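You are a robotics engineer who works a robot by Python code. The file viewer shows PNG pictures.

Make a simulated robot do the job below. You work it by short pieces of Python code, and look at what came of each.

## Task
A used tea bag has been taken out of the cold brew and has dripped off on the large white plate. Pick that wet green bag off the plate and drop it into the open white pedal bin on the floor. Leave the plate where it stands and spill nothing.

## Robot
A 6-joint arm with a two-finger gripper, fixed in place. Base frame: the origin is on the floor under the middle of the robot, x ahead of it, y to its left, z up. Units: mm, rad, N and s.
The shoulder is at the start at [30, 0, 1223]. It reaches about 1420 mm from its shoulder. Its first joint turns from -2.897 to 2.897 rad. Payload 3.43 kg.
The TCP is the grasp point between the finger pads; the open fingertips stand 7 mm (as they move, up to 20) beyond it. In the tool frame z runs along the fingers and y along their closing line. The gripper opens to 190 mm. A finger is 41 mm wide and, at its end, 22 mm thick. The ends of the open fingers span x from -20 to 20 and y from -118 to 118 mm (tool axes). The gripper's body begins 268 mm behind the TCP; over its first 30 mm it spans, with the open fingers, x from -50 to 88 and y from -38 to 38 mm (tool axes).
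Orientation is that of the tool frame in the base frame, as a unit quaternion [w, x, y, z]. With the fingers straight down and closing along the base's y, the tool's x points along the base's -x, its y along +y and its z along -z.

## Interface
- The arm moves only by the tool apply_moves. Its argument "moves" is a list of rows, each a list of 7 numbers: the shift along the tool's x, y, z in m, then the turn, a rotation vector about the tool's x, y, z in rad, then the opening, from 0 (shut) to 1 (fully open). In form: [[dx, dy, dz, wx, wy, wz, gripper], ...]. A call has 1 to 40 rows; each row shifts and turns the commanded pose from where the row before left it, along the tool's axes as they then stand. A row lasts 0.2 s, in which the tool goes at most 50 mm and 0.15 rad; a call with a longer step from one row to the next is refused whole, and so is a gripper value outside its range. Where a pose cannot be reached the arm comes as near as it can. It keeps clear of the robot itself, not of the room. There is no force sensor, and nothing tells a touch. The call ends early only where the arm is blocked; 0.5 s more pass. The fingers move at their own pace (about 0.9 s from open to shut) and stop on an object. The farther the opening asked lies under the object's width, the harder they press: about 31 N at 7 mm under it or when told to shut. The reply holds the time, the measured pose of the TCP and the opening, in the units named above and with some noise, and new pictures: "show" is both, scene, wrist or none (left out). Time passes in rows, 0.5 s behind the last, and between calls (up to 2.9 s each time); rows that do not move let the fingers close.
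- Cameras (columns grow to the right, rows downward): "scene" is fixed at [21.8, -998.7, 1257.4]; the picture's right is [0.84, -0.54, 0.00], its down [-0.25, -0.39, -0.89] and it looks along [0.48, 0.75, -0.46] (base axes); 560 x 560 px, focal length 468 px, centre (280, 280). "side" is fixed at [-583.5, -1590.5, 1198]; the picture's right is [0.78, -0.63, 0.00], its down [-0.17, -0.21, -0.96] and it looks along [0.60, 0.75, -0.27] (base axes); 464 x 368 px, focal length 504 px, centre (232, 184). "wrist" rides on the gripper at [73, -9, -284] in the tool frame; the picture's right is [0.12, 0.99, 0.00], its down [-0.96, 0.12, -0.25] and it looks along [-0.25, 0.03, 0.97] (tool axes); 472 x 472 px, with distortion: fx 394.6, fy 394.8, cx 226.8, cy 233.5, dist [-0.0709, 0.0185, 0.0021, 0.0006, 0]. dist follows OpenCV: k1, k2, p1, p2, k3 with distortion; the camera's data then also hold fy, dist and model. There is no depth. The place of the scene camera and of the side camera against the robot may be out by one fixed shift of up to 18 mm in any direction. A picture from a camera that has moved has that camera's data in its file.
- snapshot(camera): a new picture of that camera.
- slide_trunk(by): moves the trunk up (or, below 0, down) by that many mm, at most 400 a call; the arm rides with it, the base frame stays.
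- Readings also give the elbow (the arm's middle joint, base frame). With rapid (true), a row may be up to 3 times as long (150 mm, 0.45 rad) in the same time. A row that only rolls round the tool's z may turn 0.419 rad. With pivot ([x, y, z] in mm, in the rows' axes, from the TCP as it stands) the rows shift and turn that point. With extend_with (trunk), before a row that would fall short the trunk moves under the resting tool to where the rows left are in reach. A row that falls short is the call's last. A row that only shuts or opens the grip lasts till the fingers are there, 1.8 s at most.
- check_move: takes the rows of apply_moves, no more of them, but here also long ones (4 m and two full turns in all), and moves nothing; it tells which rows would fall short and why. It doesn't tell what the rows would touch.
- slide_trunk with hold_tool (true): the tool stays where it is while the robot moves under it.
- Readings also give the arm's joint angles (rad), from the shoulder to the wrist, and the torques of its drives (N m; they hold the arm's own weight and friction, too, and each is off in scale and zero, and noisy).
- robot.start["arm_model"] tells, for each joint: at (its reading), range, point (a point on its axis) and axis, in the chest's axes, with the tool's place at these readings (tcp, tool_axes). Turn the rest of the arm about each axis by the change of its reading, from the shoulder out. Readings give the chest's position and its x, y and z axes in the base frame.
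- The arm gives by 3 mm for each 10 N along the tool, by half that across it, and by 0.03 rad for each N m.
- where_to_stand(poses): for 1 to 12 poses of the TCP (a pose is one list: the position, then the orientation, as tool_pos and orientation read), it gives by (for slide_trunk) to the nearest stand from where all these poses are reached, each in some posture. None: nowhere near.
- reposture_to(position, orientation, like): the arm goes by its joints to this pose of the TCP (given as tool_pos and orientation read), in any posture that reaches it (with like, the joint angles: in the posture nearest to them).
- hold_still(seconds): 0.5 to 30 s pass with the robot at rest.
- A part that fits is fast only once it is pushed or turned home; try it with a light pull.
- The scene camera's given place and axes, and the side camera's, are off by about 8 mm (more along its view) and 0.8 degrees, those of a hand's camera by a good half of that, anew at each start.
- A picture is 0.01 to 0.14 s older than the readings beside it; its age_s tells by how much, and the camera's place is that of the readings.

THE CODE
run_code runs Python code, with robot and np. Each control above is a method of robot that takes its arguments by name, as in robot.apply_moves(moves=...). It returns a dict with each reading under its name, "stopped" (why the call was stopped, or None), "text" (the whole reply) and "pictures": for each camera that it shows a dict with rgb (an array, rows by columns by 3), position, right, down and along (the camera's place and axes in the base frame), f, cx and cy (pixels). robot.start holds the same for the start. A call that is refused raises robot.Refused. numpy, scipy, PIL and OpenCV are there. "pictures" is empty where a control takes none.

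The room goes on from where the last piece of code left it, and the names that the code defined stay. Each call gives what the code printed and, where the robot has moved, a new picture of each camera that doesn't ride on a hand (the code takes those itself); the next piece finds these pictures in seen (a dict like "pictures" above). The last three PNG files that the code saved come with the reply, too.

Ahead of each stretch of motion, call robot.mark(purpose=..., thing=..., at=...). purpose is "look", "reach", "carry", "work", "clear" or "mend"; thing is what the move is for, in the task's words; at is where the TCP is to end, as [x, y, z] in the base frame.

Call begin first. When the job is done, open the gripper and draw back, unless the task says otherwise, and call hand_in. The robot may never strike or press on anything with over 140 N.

Request:
begin()

```text
The code runs in /workdir/runs/start0.
time_s: 0.0
tool_pos: [462.3, -561.3, 1130.8]
orientation: [0.0, -0.001, 1.0, 0.0]
width: 190.1
joint angles: [0.916, 0.483, 0.0, 1.567, 0.0, 1.091, -0.916]
joint torques: [1.31, -37.46, 1.88, -12.97, -0.03, -0.21, -0.33]
elbow: [214.8, -241.1, 1707.3]
trunk travel left (down, up): [-200.0, 240.0]
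chest position: [0.6, -0.7, 1221.1]
chest axes: [[1.0, -0.0001, -0.0006], [0.0001, 1.0, 0.0001], [0.0006, -0.0001, 1.0]]
at 0 s; pictures: scene, side
```

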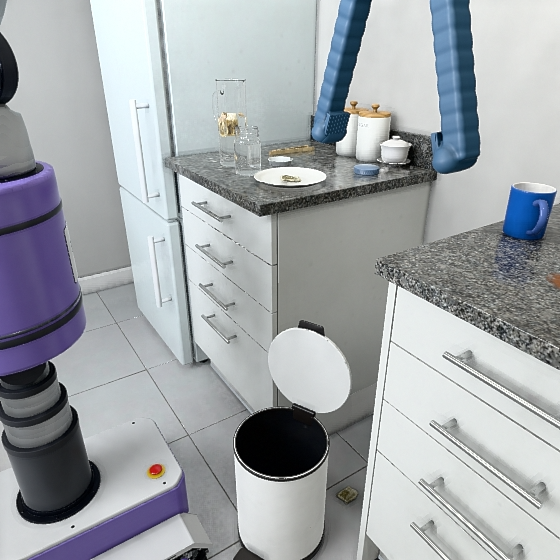

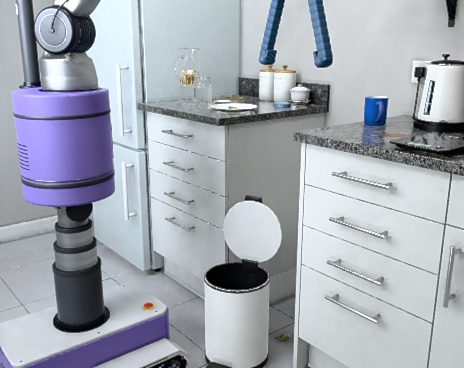

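```python
from PIL import Image
import cv2, json
st=robot.start
print(st.keys())
print(st['arm_model'])
for k,v in st['pictures'].items():
    print(k,{a:b for a,b in v.items() if a!='rgb'})
def crop(img,x0,y0,x1,y1,s,name):
    im=Image.fromarray(img).crop((x0,y0,x1,y1)).resize((int((x1-x0)*s),int((y1-y0)*s)),Image.BICUBIC); im.save(name)
P=st['pictures']
crop(P['scene']['rgb'],200,100,420,220,5,'a.png')
crop(P['side']['rgb'],160,40,320,130,7,'b.png')
r=robot.snapshot(camera='wrist')
print(r['text'])
W0=r['pictures']['wrist']
print({a:b for a,b in W0.items() if a!='rgb'})
crop(W0['rgb'],0,0,472,472,2,'c.png')
```

```text
dict_keys(['stopped', 'text', 'time_s', 'tool_pos', 'orientation', 'width', 'joint angles', 'joint torques', 'elbow', 'trunk travel left (down, up)', 'chest position', 'chest axes', 'pictures', 'arm_model'])
{'at': [0.9156, 0.48415, 0.0, 1.56713, 0.0, 1.09013, -0.91543], 'range': [[-2.86234, 2.86234], [-1.46608, 2.05949], [0.0, 0.0], [0.03491, 2.56563], [-2.86234, 2.86234], [-2.00713, 2.00713], [-3.00197, 3.00197]], 'point': [[29.4, 0.1, -176.5], [29.3, 0.1, 1.5], [77.7, -63.0, 152.9], [215.0, -241.8, 485.2], [302.0, -355.1, 461.5], [460.1, -560.7, 326.4], [460.1, -560.7, 256.4]], 'axis': [[0.0006, -0.0001, -1.0], [0.7929, 0.6094, 0.0004], [0.0, 0.0, 0.0], [0.7929, 0.6094, 0.0004], [0.5406, -0.7031, -0.4619], [0.7929, 0.6094, 0.0003], [0.0006, -0.0002, -1.0]], 'slides': [False, False, False, False, False, False, False], 'tcp': [460.3, -560.7, -88.6], 'tool_axes': [[-1.0, 0.0, -0.0006], [0.0, 1.0, -0.0002], [0.0006, -0.0002, -1.0]]}
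scene {'position': array([  21.8, -998.7, 1257.4]), 'right': array([ 0.842 , -0.5394,  0.    ]), 'down': array([-0.2477, -0.3866, -0.8883]), 'along': array([ 0.4792,  0.748 , -0.4592]), 'f': 467.6, 'cx': 280.0, 'cy': 280.0, 'age_s': 0.086}
wrist {'position': array([ 388.1, -571. , 1414.2]), 'right': array([-1.179e-01,  9.930e-01,  4.000e-04]), 'down': array([0.9625, 0.1142, 0.246 ]), 'along': array([ 0.2443,  0.0294, -0.9692]), 'f': 394.6, 'cx': 226.8, 'cy': 233.5, 'fy': 394.8, 'dist': array([-0.0709,  0.0185,  0.0021,  0.0006,  0.    ]), 'model': 'radial', 'age_s': 0.093}
side {'position': array([ -583.5, -1590.5,  1198. ]), 'right': array([ 0.779, -0.627,  0.   ]), 'down': array([-0.1704, -0.2117, -0.9624]), 'along': array([ 0.6034,  0.7497, -0.2718]), 'f': 503.7, 'cx': 232.0, 'cy': 184.0, 'age_s': 0.103}
taken
{'position': array([ 388.1, -571. , 1414.2]), 'right': array([-1.179e-01,  9.930e-01,  4.000e-04]), 'down': array([0.9625, 0.1142, 0.246 ]), 'along': array([ 0.2443,  0.0294, -0.9692]), 'f': 394.6, 'cx': 226.8, 'cy': 233.5, 'fy': 394.8, 'dist': array([-0.0709,  0.0185,  0.0021,  0.0006,  0.    ]), 'model': 'radial', 'age_s': 0.093}
at 0 s; pictures: a.png, b.png, c.png
```

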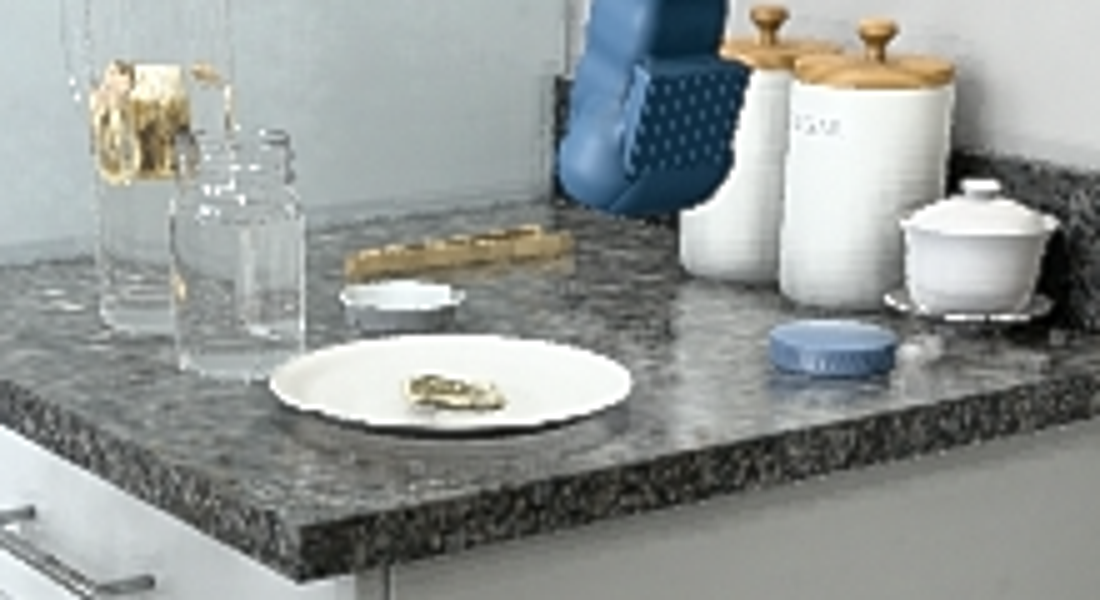

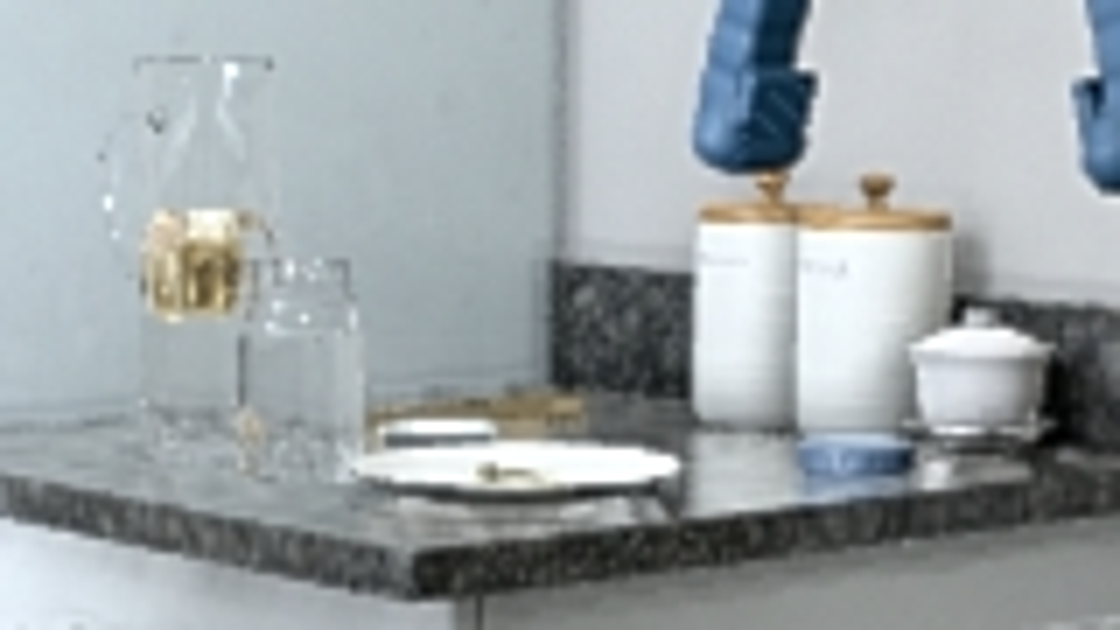

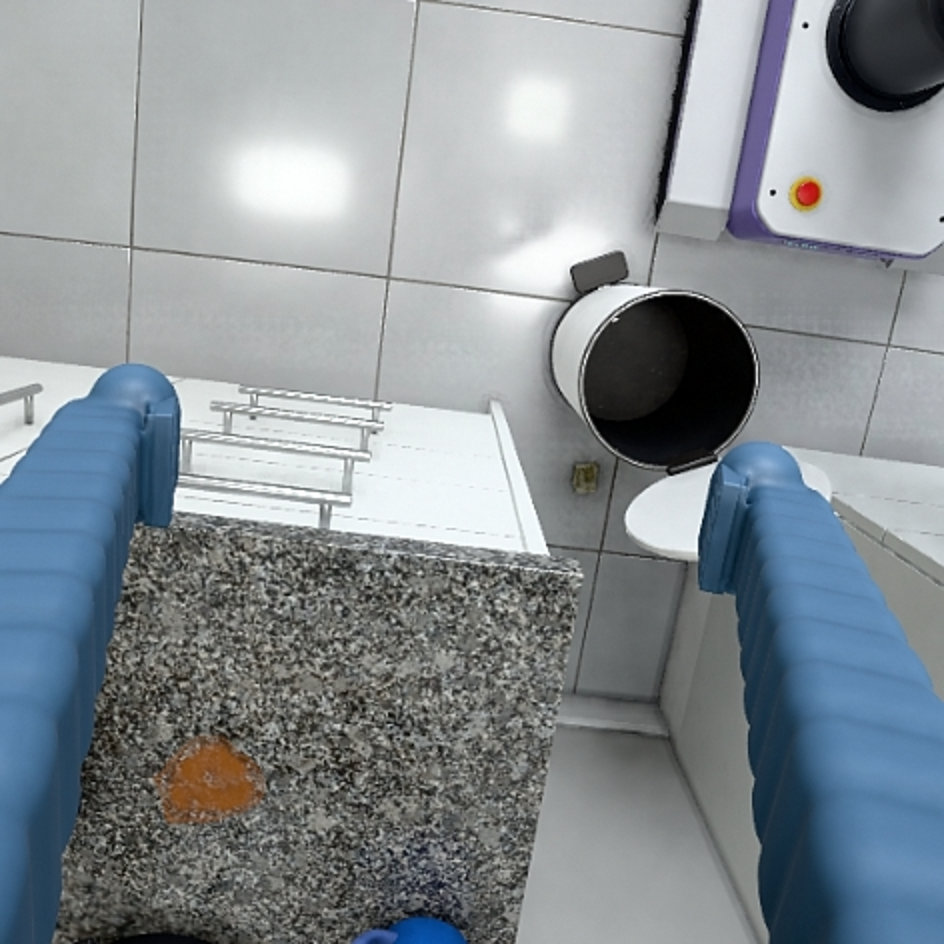

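```python
def ray(c,u,v):
    if 'dist' in c:
        K=np.array([[c['f'],0,c['cx']],[0,c['fy'],c['cy']],[0,0,1]])
        x,y=cv2.undistortPoints(np.array([[[u,v]]],float),K,np.array(c['dist'],float))[0,0]
    else:
        x=(u-c['cx'])/c['f']; y=(v-c['cy'])/c['f']
    d=np.array(c['along'])+x*np.array(c['right'])+y*np.array(c['down'])
    return np.array(c['position'],float),d/np.linalg.norm(d)
def tri(*obs):
    A=np.zeros((3,3));b=np.zeros(3);rs=[]
    for c,u,v in obs:
        o,d=ray(c,u,v);M=np.eye(3)-np.outer(d,d);A+=M;b+=M@o;rs.append((o,M))
    p=np.linalg.solve(A,b)
    return p.round(1),[round(float(np.linalg.norm(M@(p-o))),1) for o,M in rs]
def onz(c,u,v,z):
    o,d=ray(c,u,v);return (o+d*(z-o[2])/d[2]).round(1)
def proj(c,p):
    q=np.array(p,float)-c['position'];x,y,z=q@c['right'],q@c['down'],q@c['along']
    if 'dist' in c:
        K=np.array([[c['f'],0,c['cx']],[0,c['fy'],c['cy']],[0,0,1]])
        return cv2.projectPoints(np.array([[x,y,z]]),np.zeros(3),np.zeros(3),K,np.array(c['dist'],float))[0][0,0]
    return np.array([c['cx']+c['f']*x/z,c['cy']+c['f']*y/z])
S=P['scene'];D=P['side']
sa=lambda x,y:(S,200+x/5,100+y/5)
sb=lambda x,y:(D,160+x/7,40+y/7)
print('corner',tri(sa(303,527),sb(415,555)))
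print('bag',tri(sa(455,392),sb(510,474)))
print('plate c',tri(sa(451,381),sb(518,466)))
print('knob',tri(sa(877,27),sb(877,184)))
print('lid',tri(sa(833,335),sb(858,445)))
print('near corner',tri((S,376,262),(D,294,134),(W0,582/2,572/2)))
print('floorbag',tri((S,347,495),(D,283,337),(W0,585/2,477/2)))
print('bin centre',tri((S,281,442),(D,237,276),(W0,669/2,380/2)))
for z in (880,900,920): print(z,onz(*sa(455,392),z),onz(*sa(303,527),z),onz(*sa(270,381),z),onz(*sa(632,381),z))
crop(S['rgb'],200,300,380,560,4,'a.png')
crop(D['rgb'],180,180,320,368,5,'b.png')
crop(W0['rgb'],260,110,440,300,5,'c.png')
```

```text
corner (array([ 523.2, -139.4,  928.1]), [1.9, 1.9])
bag (array([663.3, -47.4, 948.6]), [0.4, 0.4])
plate c (array([654.6, -61.1, 956.7]), [2.6, 2.6])
knob (array([ 919.5,  -63.4, 1102.4]), [6.7, 6.7])
lid (array([886.2, -86.6, 953.6]), [7.1, 7.1])
near corner (array([ 577.2, -459.7,  908.1]), [7.4, 6.0, 1.8])
floorbag (array([ 727.8, -289.9,   16.3]), [9.5, 6.8, 4.1])
bin centre (array([ 497.8, -268.5,  354.4]), [10.4, 7.5, 5.4])
880 [805.6 162.9 880. ] [596.9  -9.6 880. ] [723.8 245.5 880. ] [911.6 125.2 880. ]
900 [764.1 101.3 900. ] [566.4 -62.  900. ] [686.6 179.6 900. ] [864.4  65.7 900. ]
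920 [722.5  39.8 920. ] [ 535.9 -114.4  920. ] [649.4 113.7 920. ] [817.3   6.1 920. ]
at 0 s; pictures: a.png, b.png, c.png
```

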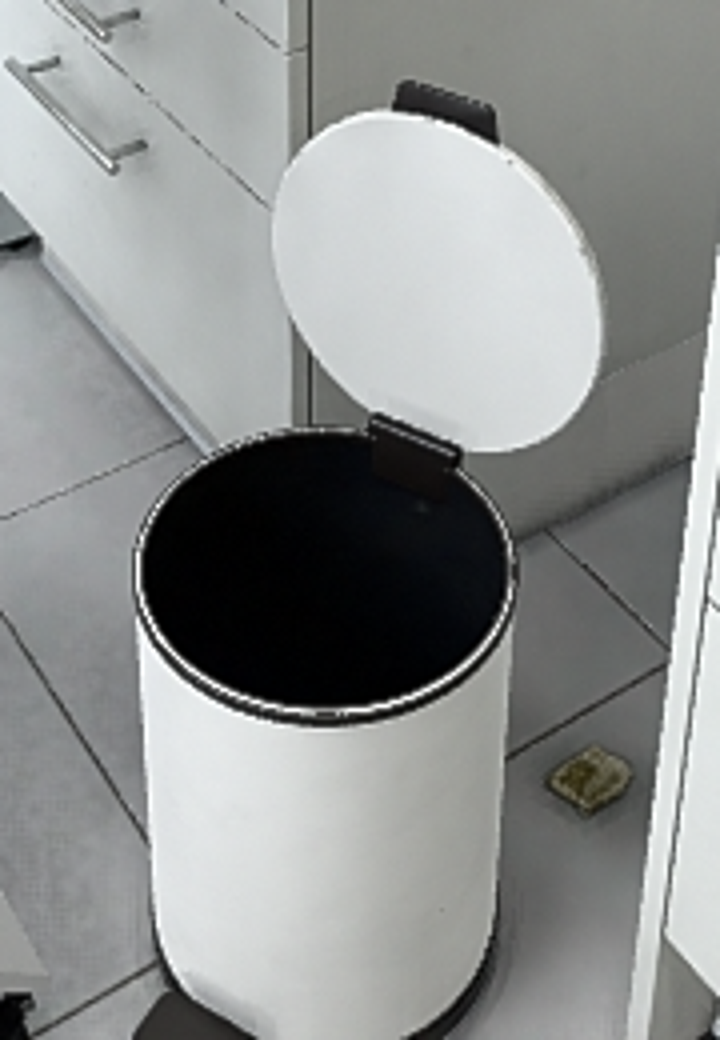

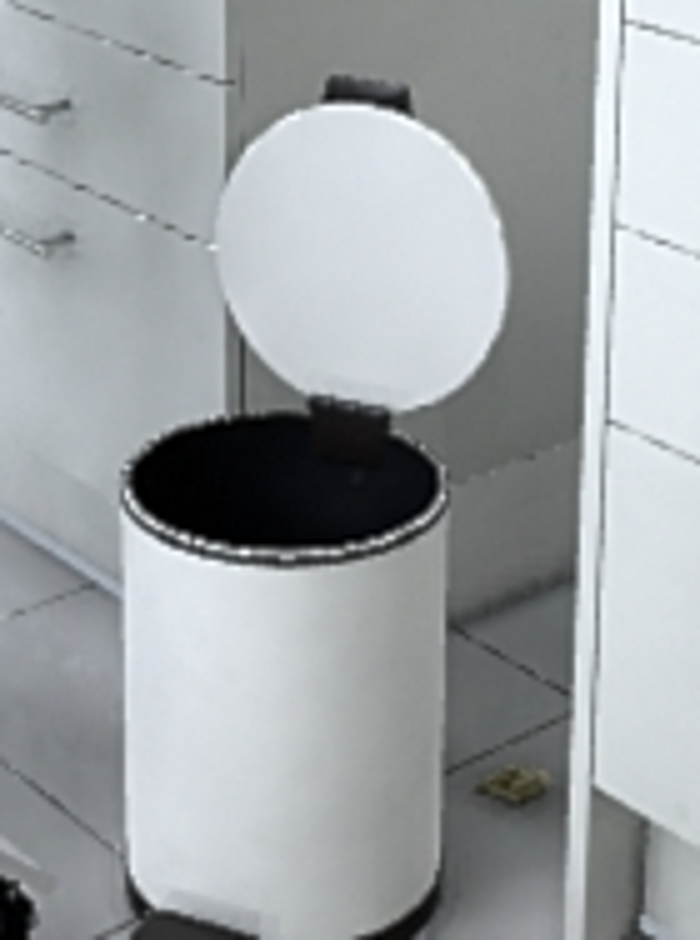

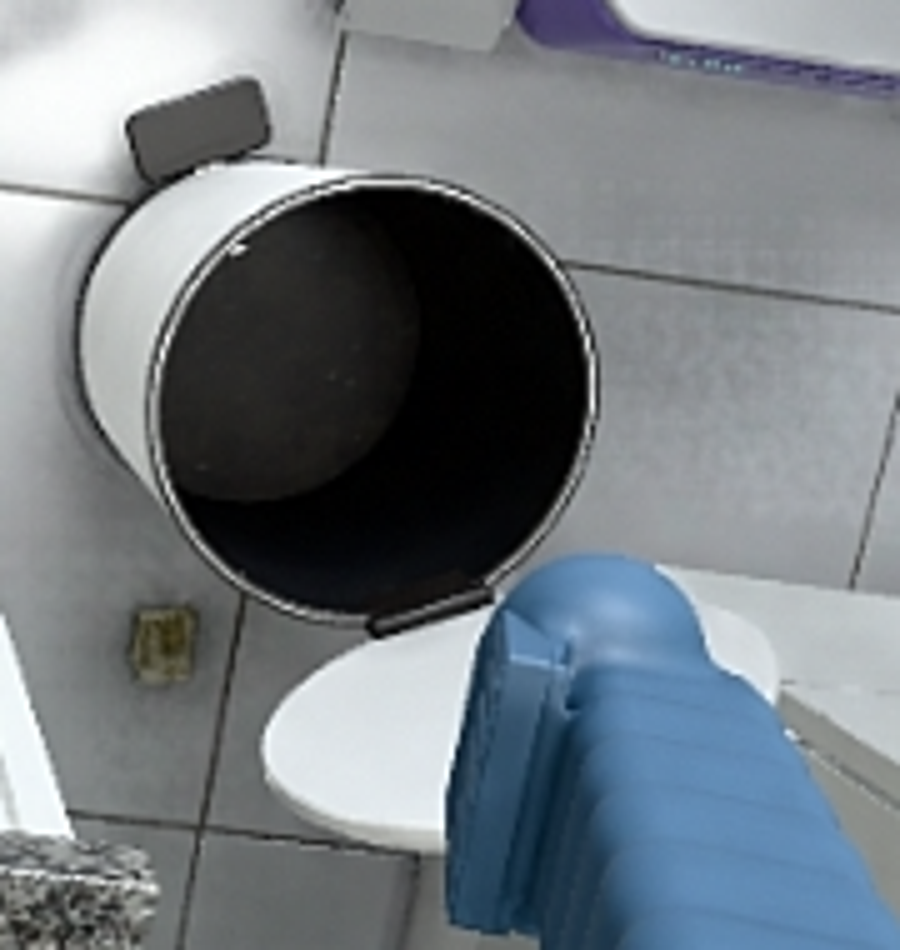

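```python
from scipy.spatial.transform import Rotation as Rot
for n,(u,v) in dict(jar=(240,365),pitcher=(160,322),dish=(402,322),lid=(833,365),sugar=(862,295),backwall=(558,200),rightback=(1100,335)).items():
    print(n,onz(*sa(u,v),903))
print('counter left front', onz(S,164,158,903), onz(S,437,170,903))
print('pitcher top', tri(sa(150,-100),sb(205,63)))
print('bin lid top',tri((S,311.5,322),(D,253.5,196)))
print('hinge',tri((S,304,407),(D,250,261),(W0,346,232)))
def R_of(q): return Rot.from_quat([q[1],q[2],q[3],q[0]])
def q_of(R):
    x,y,z,w=R.as_quat();return [w,x,y,z]
def Rdown(yaw=0,):
    return Rot.from_euler('z',yaw,degrees=True)*Rot.from_matrix(np.diag([-1.,1,-1]))
for p in ([750,85,905],[720,70,1100],[490,-270,450],[490,-270,560]):
    print(p,robot.where_to_stand(poses=[p+q_of(Rdown())])['text'])
```

```text
jar [684.1 210.7 903. ]
pitcher [693.3 331.  903. ]
dish [822.3 248.4 903. ]
lid [979.8  21.3 903. ]
sugar [1118.5  147.1  903. ]
backwall [1141.   518.5  903. ]
rightback [1168.4  -13.3  903. ]
counter left front [543.7 532.5 903. ] [1183.4  -67.   903. ]
pitcher top (array([ 623. ,  184.7, 1165.1]), [4.7, 4.7])
bin lid top (array([ 611.3, -228.4,  640.9]), [4.2, 4.2])
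hinge (array([ 606.8, -216.5,  369. ]), [6.6, 5.3, 2.3])
[750, 85, 905] by: 0.0
[720, 70, 1100] by: 0.0
[490, -270, 450] by: 0.0
[490, -270, 560] by: 0.0
at 0 s; pictures: scene, side
```

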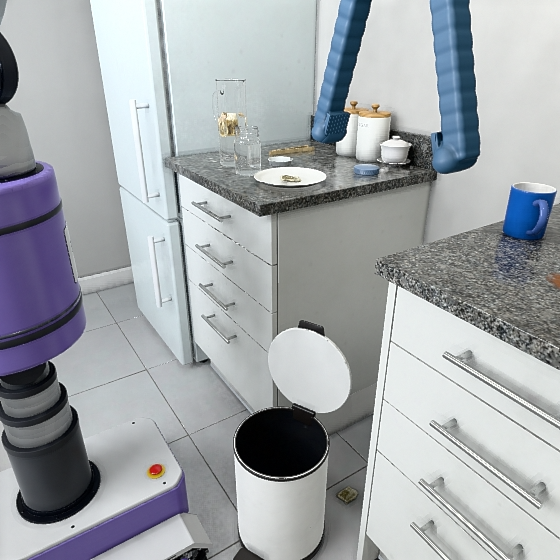

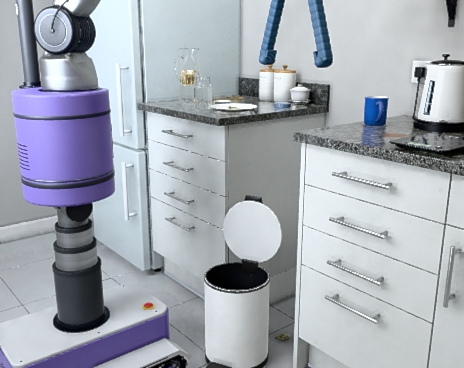

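```python
from scipy.spatial.transform import Slerp
from scipy.interpolate import CubicSpline
cur=dict(p=np.array(st['tool_pos'],float),R=R_of(st['orientation']),g=1.0)
def plan(pts,R1=None,g1=None,vmax=40.,wmax=0.12,nmin=3,gspan=(0,1),rspan=(0,1)):
    p0,R0,g0=cur['p'],cur['R'],cur['g']
    R1=R0 if R1 is None else R1; g1=g0 if g1 is None else g1
    Pn=np.array([p0]+[np.array(p,float) for p in pts])
    d=np.r_[0,np.cumsum(np.linalg.norm(np.diff(Pn,axis=0),axis=1)+1e-6)]
    if len(Pn)>2:
        from scipy.interpolate import PchipInterpolator
        f=PchipInterpolator(d/d[-1],Pn)
    else: f=lambda s:Pn[0]+s*(Pn[1]-Pn[0])
    sl=Slerp([0,1],Rot.concatenate([R0,R1]))
    for n in range(nmin,41):
        t=(np.arange(n)+.5)/n
        v=np.minimum(1,np.minimum(t,1-t)/min(0.5,2.5/n)); s=np.cumsum(v)/v.sum()
        rows=[];p,R=p0,R0;path=[]
        for si in s:
            si=min(si,1.);pn=np.array(f(si));Rn=sl(np.clip((si-rspan[0])/(rspan[1]-rspan[0]),0,1))
            g=g0+(g1-g0)*np.clip((si-gspan[0])/(gspan[1]-gspan[0]),0,1)
            rows.append([*(R.inv().apply(pn-p)/1000),*(R.inv()*Rn).as_rotvec(),g]);p,R=pn,Rn;path.append(pn)
        A=np.array(rows)
        if np.linalg.norm(A[:,:3],axis=1).max()*1000<=vmax and np.linalg.norm(A[:,3:6],axis=1).max()<=wmax: break
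    return A.tolist(),dict(p=p,R=R,g=g1),np.array(path)
def go(rows,end,show='wrist'):
    global last
    last=robot.apply_moves(moves=rows,show=show)
    print(last['text'])
    cur.update(end)
    return last
rows,end,path=plan([[705,40,1075]],Rdown(0),0.45)
print(len(rows),robot.check_move(moves=rows)['text'])
robot.mark(purpose='reach',thing='wet green tea bag on the plate',at=[705,40,1075])
r=go(rows,end)
W1=r['pictures']['wrist']
crop(W1['rgb'],0,0,472,472,2,'c.png')
```

```text
19 every row is in reach
time_s: 5.4
tool_pos: [705.7, 42.0, 1078.8]
orientation: [-0.003, 0.001, 1.0, -0.001]
width: 86.1
joint angles: [-0.063, 0.478, 0.0, 1.714, 0.0, 0.955, 0.065]
joint torques: [1.65, -36.01, 1.8, -12.58, 0.07, -0.2, -0.33]
elbow: [332.5, 19.1, 1707.2]
joints allow a turn about the tool's z of: [2.793, -2.967]
trunk travel left (down, up): [-200.0, 240.0]
chest position: [0.8, -0.7, 1221.1]
chest axes: [[1.0, -0.0001, -0.0007], [0.0001, 1.0, 0.0], [0.0007, 0.0, 1.0]]
at 5 s; pictures: scene, side, c.png
```

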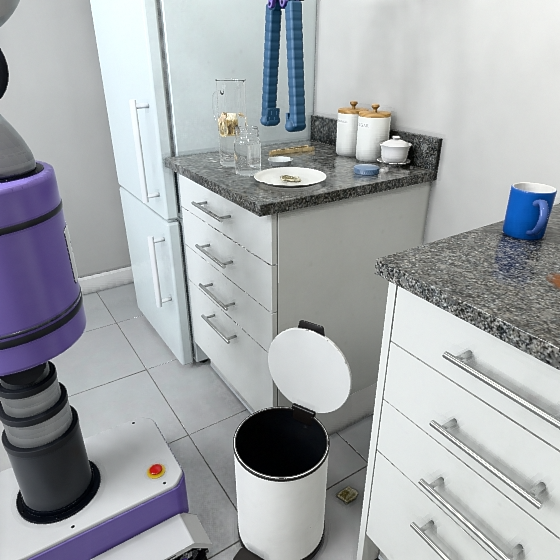

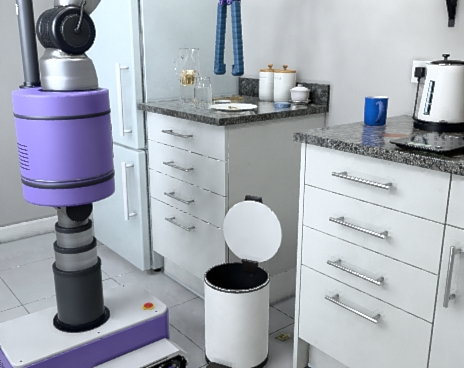

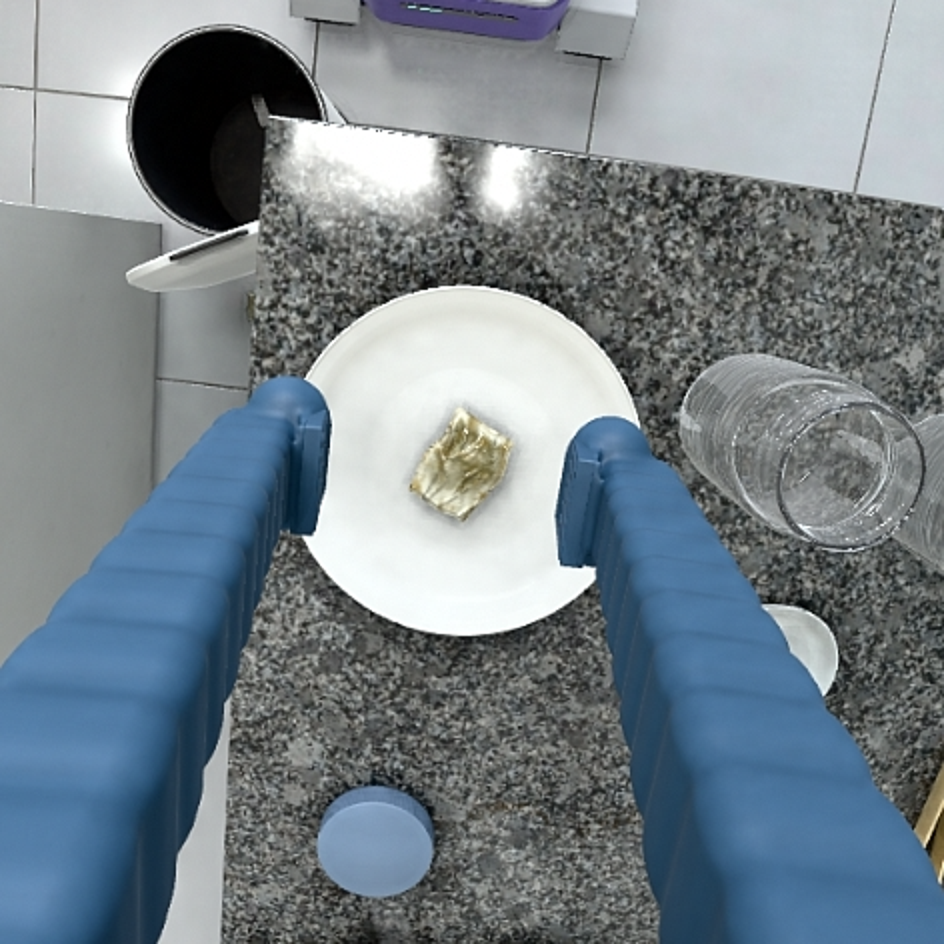

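```python
print({a:b for a,b in W1.items() if a!='rgb'})
S1=seen['scene'];D1=seen['side']
print('corner',tri(sa(303,527),(W1,268/2,117/2)),tri(sb(415,555),(W1,268/2,117/2)))
print('bag',tri(sa(455,392),(W1,231,232)),tri(sb(510,474),(W1,231,232)))
print('plate',tri(sa(451,381),(W1,232,230)))
print('lid',tri(sa(833,335),(W1,375/2,849/2)))
print('bin',tri((W0,669/2,380/2),(W1,227/2,130/2)),tri((S,281,442),(W1,227/2,130/2)))
crop(W1['rgb'],180,180,290,290,9,'c.png')
crop(S1['rgb'],245,90,335,195,10,'a.png')
crop(D1['rgb'],200,50,270,120,12,'b.png')
```

```text
{'position': array([ 635.3,   33. , 1361.7]), 'right': array([-0.1174,  0.993 ,  0.    ]), 'down': array([0.9634, 0.114 , 0.2427]), 'along': array([ 0.241 ,  0.0285, -0.9701]), 'f': 394.6, 'cx': 226.8, 'cy': 233.5, 'fy': 394.8, 'dist': array([-0.0709,  0.0185,  0.0021,  0.0006,  0.    ]), 'model': 'radial', 'age_s': 0.093}
corner (array([561.9, -76. , 904.7]), [3.2, 3.2]) (array([568.8, -77. , 915.4]), [3.2, 3.2])
bag (array([738.7,  53.6, 915.6]), [5.7, 5.7]) (array([740.1,  49.6, 933.2]), [0.8, 0.8])
plate (array([735.3,  53.9, 922. ]), [5.0, 5.0])
lid (array([996.9,  29.4, 923. ]), [10.5, 10.5])
bin (array([ 499.7, -261.4,  349. ]), [0.8, 0.8]) (array([ 496.6, -264. ,  337.4]), [0.9, 0.9])
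at 5 s; pictures: c.png, a.png, b.png
```

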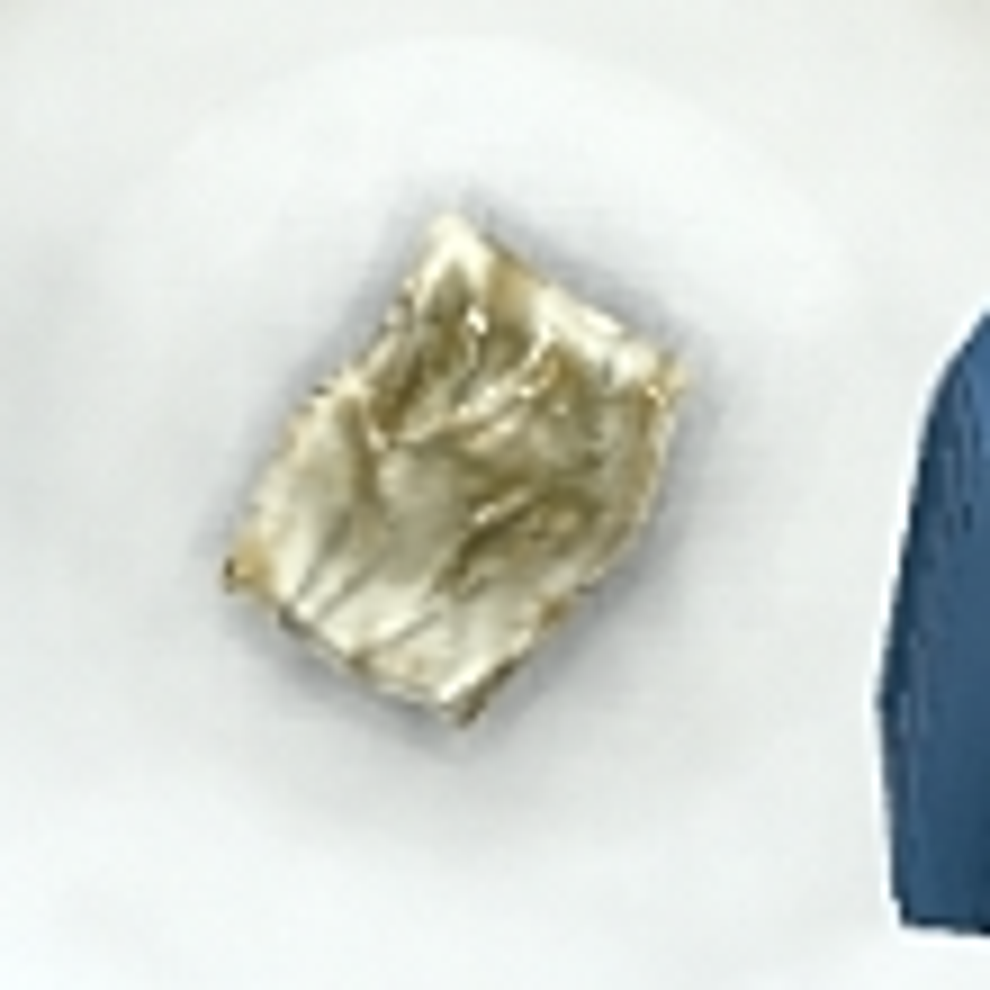

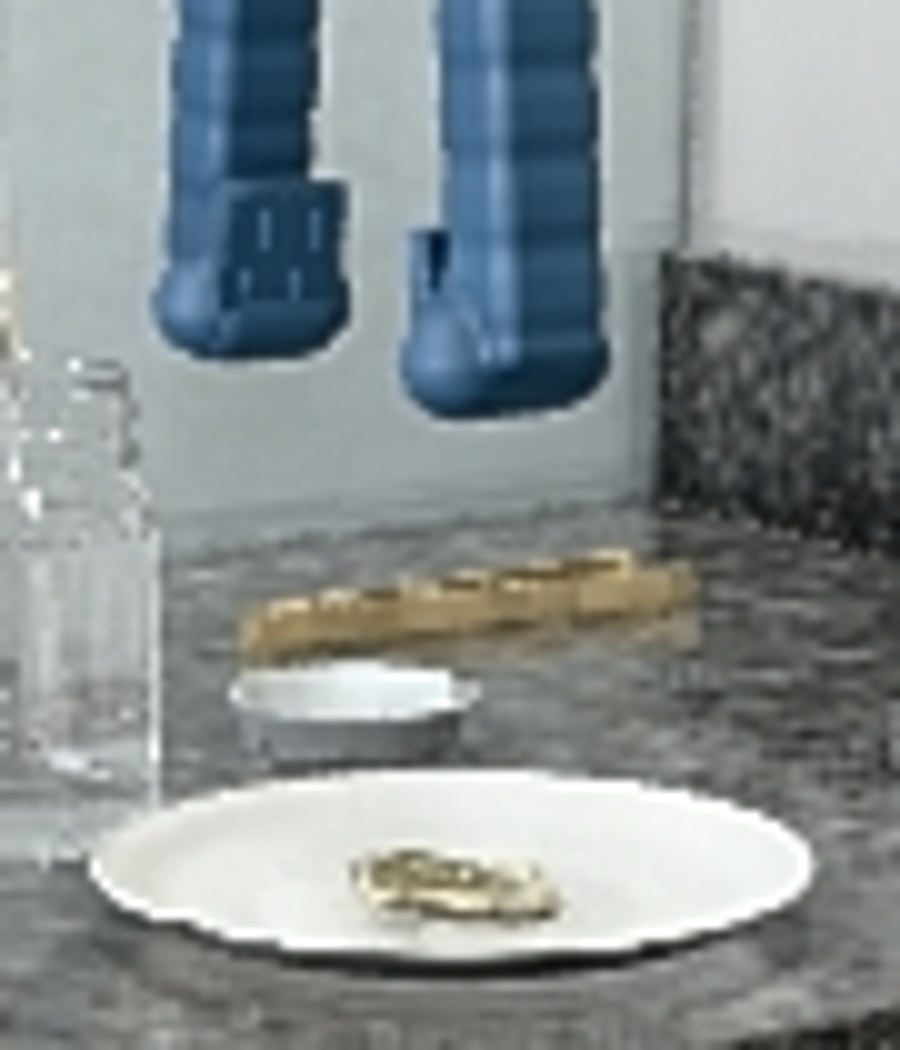

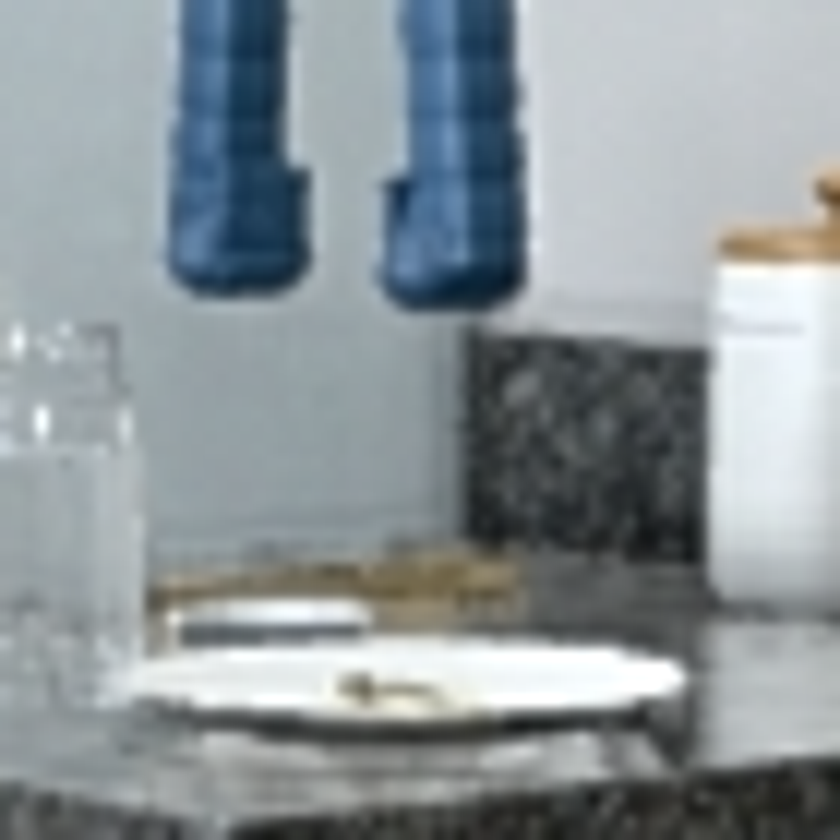

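```python
tp=np.array(last['tool_pos']);Rm=R_of(last['orientation'])
for sgn,obsS,obsD in ((1,(245+25.2,90+35.8),(200+240/12,50+297/12)),(-1,(245+50.5,90+41.8),(200+453/12,50+312/12))):
    c=tp+Rm.apply([0,sgn*54,18-11])
    pts=[c+Rm.apply([x,0,0]) for x in (-9.5,9.5)]
    for cam,o in ((S,obsS),(D,obsD)):
        uv=np.array([proj(cam,p) for p in pts]);dist=(c-cam['position'])@cam['along']
        print(sgn,'pred centre u',uv[:,0].mean().round(2),'bottom v',(uv[:,1].max()+11*cam['f']/dist).round(2),'obs',np.round(o,2),'mm/px',dist/cam['f'])
cs=[(450,212),(690,375),(463,722),(225,575)]
for z in (905,915,925):
    C=np.array([onz(W1,180+x/9-.5,180+y/9-.5,z) for x,y in cs]);print(z,C.tolist(),C.mean(0))
    a=(C[2]+C[3]-C[0]-C[1])/2;b=(C[1]+C[2]-C[0]-C[3])/2
    print(np.linalg.norm(a),np.degrees(np.arctan2(a[1],a[0])),np.linalg.norm(b),np.degrees(np.arctan2(b[1],b[0])))
for sgn in (1,-1):
    for x in (20,-20):
        print(sgn,x,proj(W1,tp+Rm.apply([x,sgn*43,0]))*2, proj(W1,tp+Rm.apply([x*0.45,sgn*54,8]))*2)
```

```text
1 pred centre u 274.46 bottom v 122.11 obs [270.2 125.8] mm/px 2.6344280162430618
1 pred centre u 219.12 bottom v 76.34 obs [220.    74.75] mm/px 4.122755386086604
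-1 pred centre u 297.66 bottom v 127.93 obs [295.5 131.8] mm/px 2.4612322162471614
-1 pred centre u 235.64 bottom v 77.69 obs [237.75  76.  ] mm/px 3.961635468716595
905 [[711.9, 45.2, 905.0], [729.7, 79.2, 905.0], [780.7, 55.3, 905.0], [764.0, 21.3, 905.0]] [746.575  50.25  905.   ]
56.820880844985155 -24.87373808851502 38.12561474914211 63.098907048458926
915 [[710.2, 45.0, 915.0], [727.7, 78.2, 915.0], [777.5, 54.8, 915.0], [761.2, 21.5, 915.0]] [744.15   49.875 915.   ]
55.58833060994005 -24.95151224419682 37.29842489971928 63.05710443549704
925 [[708.5, 44.7, 925.0], [725.6, 77.2, 925.0], [774.3, 54.3, 925.0], [758.4, 21.8, 925.0]] [741.7  49.5 925. ]
54.35899189646539 -24.915011781500162 36.448593937215215 63.08344538304858
1 20 [578.7058496  428.52454496] [599.43584201 455.92791474]
1 -20 [562.00710452 531.59178002] [591.77014262 501.06321174]
-1 20 [344.28895267 400.77962747] [315.48128342 422.59238236]
-1 -20 [335.13302036 505.64226868] [311.83832084 468.68633477]
at 5 s; pictures: none, as the robot has not moved
```

```python
rows,end,path=plan([[743.5,53,972]],Rdown(-25.5),0.325,vmax=28,wmax=0.11)
print(len(rows),robot.check_move(moves=rows)['text'])
robot.mark(purpose='reach',thing='wet green tea bag on the plate',at=[743.5,53,972])
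r=go(rows,end)
W2=robot.snapshot(camera='wrist')['pictures']['wrist']
S2=robot.snapshot(camera='scene')['pictures']['scene']
D2=robot.snapshot(camera='side')['pictures']['side']
crop(W2['rgb'],136,136,336,336,5,'c.png')
crop(S2['rgb'],250,130,330,195,12,'a.png')
crop(D2['rgb'],205,75,265,120,16,'b.png')
```

```text
7 every row is in reach
time_s: 7.8
tool_pos: [746.1, 53.0, 972.6]
orientation: [0.0, 0.221, 0.975, 0.0]
width: 62.1
joint angles: [-0.073, 0.635, 0.0, 1.698, 0.002, 0.808, 0.518]
joint torques: [0.88, -41.38, 1.74, -11.64, -0.12, -0.09, -0.28]
elbow: [404.0, 29.8, 1656.3]
joints allow a turn about the tool's z of: [2.443, -3.491]
trunk travel left (down, up): [-200.0, 240.0]
chest position: [1.6, 0.1, 1221.5]
chest axes: [[1.0, 0.0, -0.0011], [0.0, 1.0, -0.0001], [0.0011, 0.0001, 1.0]]
at 8 s; pictures: scene, side, c.png, a.png, b.png
```

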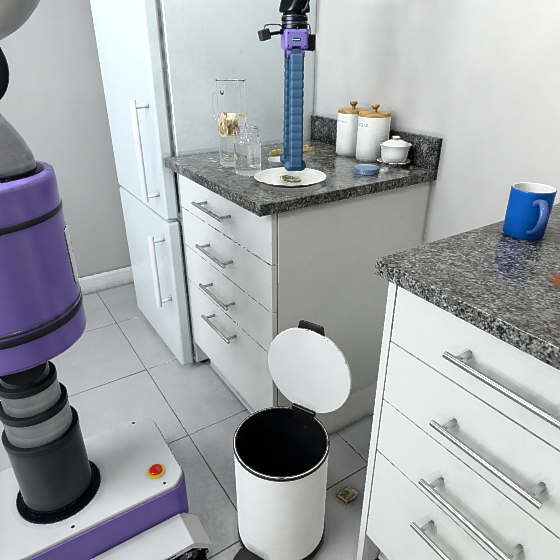

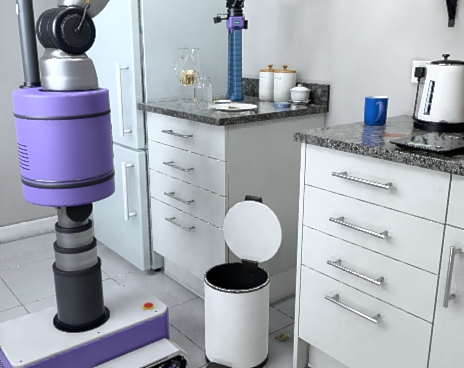

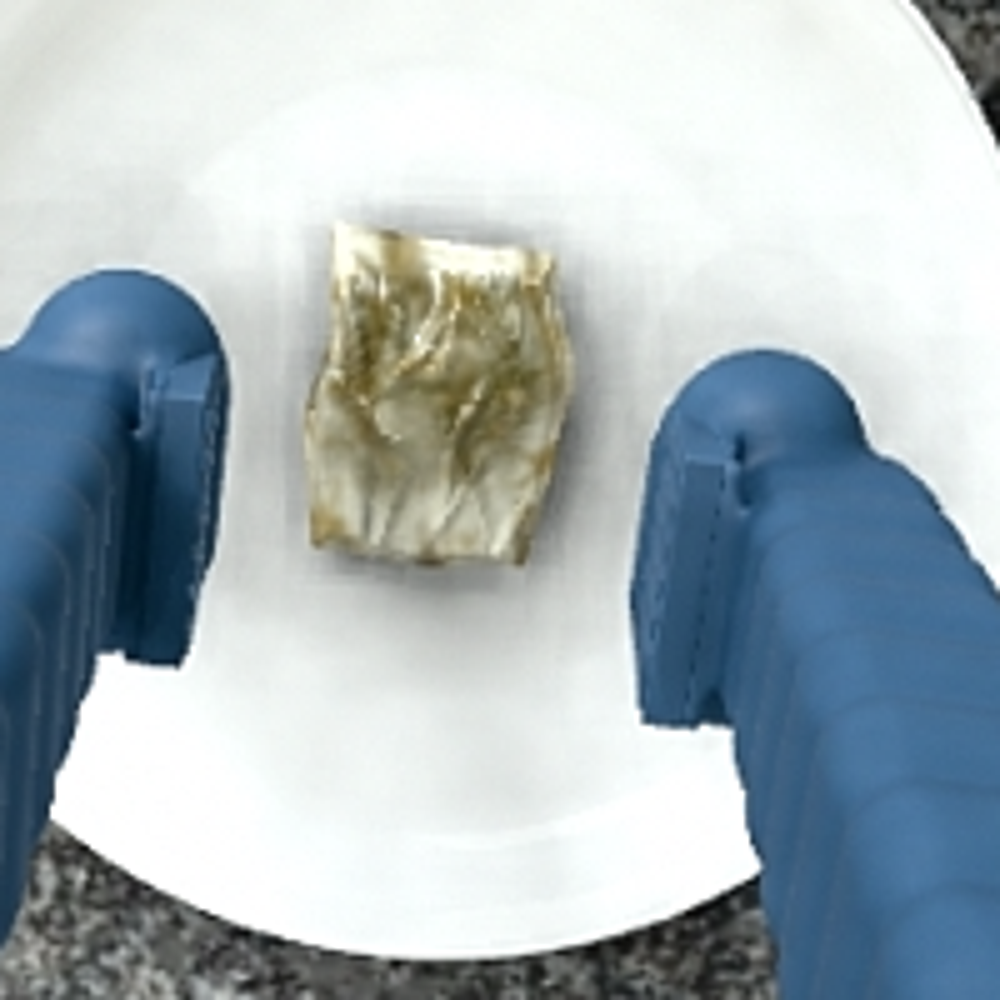

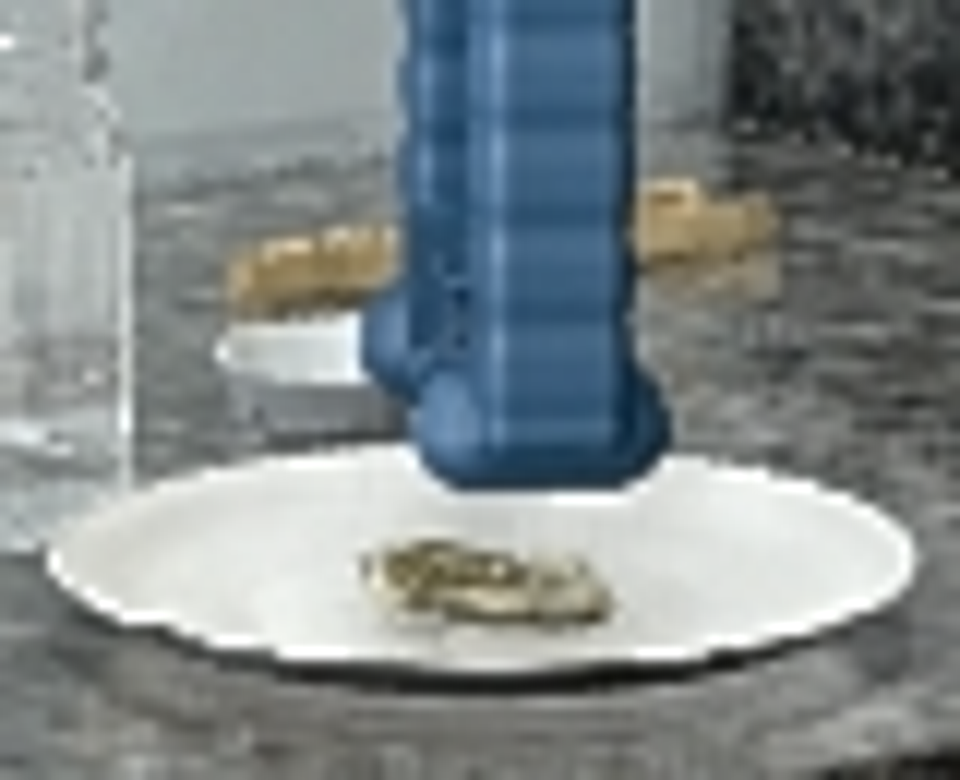

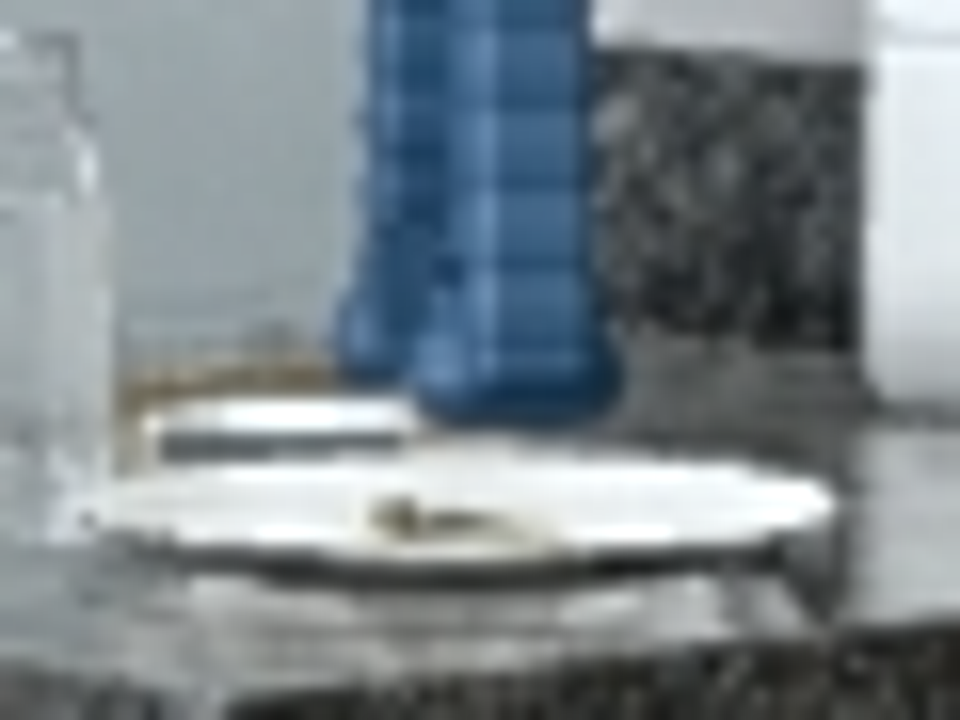

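```python
def ortho(c,z,x0,x1,y0,y1,res=0.5):
    xs=np.arange(x0,x1,res);ys=np.arange(y0,y1,res)
    X,Y=np.meshgrid(xs,ys,indexing='ij');Q=np.stack([X,Y,np.full_like(X,z)],-1)-c['position']
    q=np.stack([Q@c['right'],Q@c['down'],Q@c['along']],-1).reshape(-1,3)
    K=np.array([[c['f'],0,c['cx']],[0,c['fy'],c['cy']],[0,0,1]])
    uv=cv2.projectPoints(q,np.zeros(3),np.zeros(3),K,np.array(c['dist'],float))[0].reshape(*X.shape,2).astype(np.float32)
    return cv2.remap(c['rgb'],uv[...,0],uv[...,1],cv2.INTER_CUBIC)
sift=cv2.SIFT_create(contrastThreshold=0.02)
def kp(c):
    g=cv2.resize(cv2.cvtColor(c['rgb'],cv2.COLOR_RGB2GRAY),None,fx=2,fy=2,interpolation=cv2.INTER_CUBIC)
    k,d=sift.detectAndCompute(g,None);return np.array([x.pt for x in k])/2-0.25,d
k1,d1=kp(W1);k2,d2=kp(W2)
m=[a for a,b in cv2.BFMatcher().knnMatch(d1,d2,k=2) if a.distance<0.7*b.distance]
T=[]
for a in m:
    p,e=tri((W1,*k1[a.queryIdx]),(W2,*k2[a.trainIdx]))
    if e[0]<2.5 and 850<p[2]<960:T.append([*p,e[0]])
T=np.array(T);print(len(T))
rr=np.hypot(T[:,0]-743,T[:,1]-53)
print('bag',T[rr<35])
for nm,s in (('front',(rr>110)&(T[:,0]<700)),('back',(rr>110)&(T[:,0]>800))):
    print(nm,s.sum(),np.percentile(T[s,2],[25,50,75]) if s.any() else None)
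cs2=[(337,222),(556,255),(524,565),(312,545)]
for (x,y),(a,b) in zip(cs,cs2): print(tri((W1,180+x/9-.5,180+y/9-.5),(W2,136+a/5-.5,136+b/5-.5)))
tp=np.array(last['tool_pos']);Rm=R_of(last['orientation'])
for sgn in (1,-1): print(sgn,(proj(W2,tp+Rm.apply([11,sgn*43,7]))-136+.5)*5)
print('TCP line',[( (proj(W2,tp+Rm.apply([0,0,d]))-136+.5)*5).round() for d in (0,18,48)])
c=tp+Rm.apply([0,0,19]);print('scene tip mid pred',(proj(S,c)-[250,130])*12,(proj(S,c-[0,0,36])-[250,130])*12)
```

```text
1938
bag [[7.387e+02 3.190e+01 9.448e+02 6.000e-01]
 [7.532e+02 3.810e+01 9.408e+02 6.000e-01]
 [7.451e+02 3.780e+01 9.411e+02 6.000e-01]
 [7.572e+02 4.320e+01 9.357e+02 9.000e-01]
 [7.583e+02 4.330e+01 9.384e+02 8.000e-01]
 [7.373e+02 4.150e+01 9.450e+02 7.000e-01]
 [7.624e+02 4.750e+01 9.399e+02 5.000e-01]
 [7.516e+02 4.690e+01 9.416e+02 5.000e-01]
 [7.275e+02 4.560e+01 9.433e+02 4.000e-01]
 [7.515e+02 4.850e+01 9.433e+02 4.000e-01]
 [7.506e+02 5.080e+01 9.405e+02 7.000e-01]
 [7.506e+02 5.080e+01 9.405e+02 7.000e-01]
 [7.269e+02 4.840e+01 9.450e+02 4.000e-01]
 [7.687e+02 5.530e+01 9.333e+02 6.000e-01]
 [7.367e+02 5.130e+01 9.483e+02 5.000e-01]
 [7.302e+02 5.130e+01 9.451e+02 5.000e-01]
 [7.267e+02 5.140e+01 9.474e+02 3.000e-01]
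 [7.529e+02 6.020e+01 9.435e+02 4.000e-01]
 [7.171e+02 5.870e+01 9.391e+02 6.000e-01]
 [7.199e+02 6.410e+01 9.354e+02 4.000e-01]]
front 850 [925.  928.9 930.3]
back 933 [918.6 919.8 920.9]
(array([705.1,  44.5, 942.9]), [0.6, 0.6])
(array([721.4,  75.8, 942.6]), [0.7, 0.7])
(array([772.5,  54.2, 929.3]), [0.5, 0.5])
(array([754.9,  22.1, 937.2]), [0.1, 0.1])
1 [761.15569324 443.1239419 ]
-1 [195.19292574 377.60877544]
TCP line [array([471., 492.]), array([470., 464.]), array([469., 423.])]
scene tip mid pred [547.61987843 406.82694148] [545.21516436 563.80590769]
at 8 s; pictures: none, as the robot has not moved
```

```python
from scipy.optimize import least_squares
def nrm(c,uv):
    K=np.array([[c['f'],0,c['cx']],[0,c['fy'],c['cy']],[0,0,1]])
    x=cv2.undistortPoints(np.array(uv,float).reshape(-1,1,2),K,np.array(c['dist'],float))[:,0];return np.c_[x,np.ones(len(x))]
U1=[];U2=[];B1=[];B2=[]
for a in m:
    p,e=tri((W1,*k1[a.queryIdx]),(W2,*k2[a.trainIdx]))
    rr=np.hypot(p[0]-743,p[1]-53)
    if e[0]<2.5 and 905<p[2]<940 and rr>110:U1.append(k1[a.queryIdx]);U2.append(k2[a.trainIdx])
    if e[0]<2.5 and rr<35 and 900<p[2]<960:B1.append(k1[a.queryIdx]);B2.append(k2[a.trainIdx])
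n1,n2=nrm(W1,U1),nrm(W2,U2)
def cams(x):
    out=[]
    for c,dp,dr in ((W1,x[7:10],x[10:13]),(W2,x[13:16],x[16:19])):
        M=np.c_[c['right'],c['down'],c['along']]
        out.append((c['position']+M@x[1:4]+dp,Rot.from_rotvec(dr).as_matrix()@M@Rot.from_rotvec(x[4:7]).as_matrix()))
    return out
def res(x):
    (o1,M1),(o2,M2)=cams(x);d=n1@M1.T;Pp=o1+d*((x[0]-o1[2])/d[:,2])[:,None];q=(Pp-o2)@M2
    e=(q[:,:2]/q[:,2:]-n2[:,:2]).ravel()*395/0.5
    e=np.sign(e)*np.sqrt(2*(np.sqrt(1+e**2)-1))
    return np.r_[e,x[1:4]/3,x[4:7]/0.006,x[7:10]/1,x[10:13]/0.003,x[13:16]/1,x[16:19]/0.003]
s=least_squares(res,np.r_[920,np.zeros(18)],x_scale=np.r_[1,[1]*3,[.002]*3,[1]*3,[.002]*3,[1]*3,[.002]*3])
print(s.x.round(4),np.sqrt(np.diag(np.linalg.inv(s.jac.T@s.jac)))[0])
cc=[dict(c,position=o,right=M[:,0],down=M[:,1],along=M[:,2]) for c,(o,M) in zip((W1,W2),cams(s.x))]
print(np.array([tri((cc[0],*a),(cc[1],*b))[0] for a,b in zip(B1,B2)]))
print(W2['position'],last['pictures']['wrist']['position'])
crop(S['rgb'],295,80,495,185,6,'a.png')
```

```text
[ 9.208322e+02  1.765500e+00 -1.757700e+00 -4.246000e-01 -4.100000e-03
 -0.000000e+00 -1.000000e-04 -4.885000e-01 -4.084000e-01 -3.688000e-01
  6.000000e-04 -5.000000e-04 -3.000000e-04  4.885000e-01  4.084000e-01
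  3.688000e-01 -7.000000e-04 -3.000000e-04  3.000000e-04] 5.74903398052365
[[740.2  33.3 938.6]
 [755.   39.6 934.7]
 [746.8  39.2 934.7]
 [759.1  44.7 929.3]
 [760.2  44.8 932.1]
 [738.9  43.  938.1]
 [764.5  49.1 933.6]
 [753.5  48.5 934.9]
 [729.   47.1 936.2]
 [753.5  50.1 936.6]
 [752.6  52.5 933.4]
 [752.6  52.5 933.4]
 [728.4  50.  937.6]
 [770.9  57.  926.7]
 [738.4  52.9 940.9]
 [731.9  53.  937.5]
 [728.2  53.1 940.1]
 [755.   62.  936. ]
 [718.5  60.5 930.8]
 [721.5  66.1 926.8]]
[ 676.7   74.  1256.5] [ 676.7   74.  1256.5]
at 8 s; pictures: a.png
```

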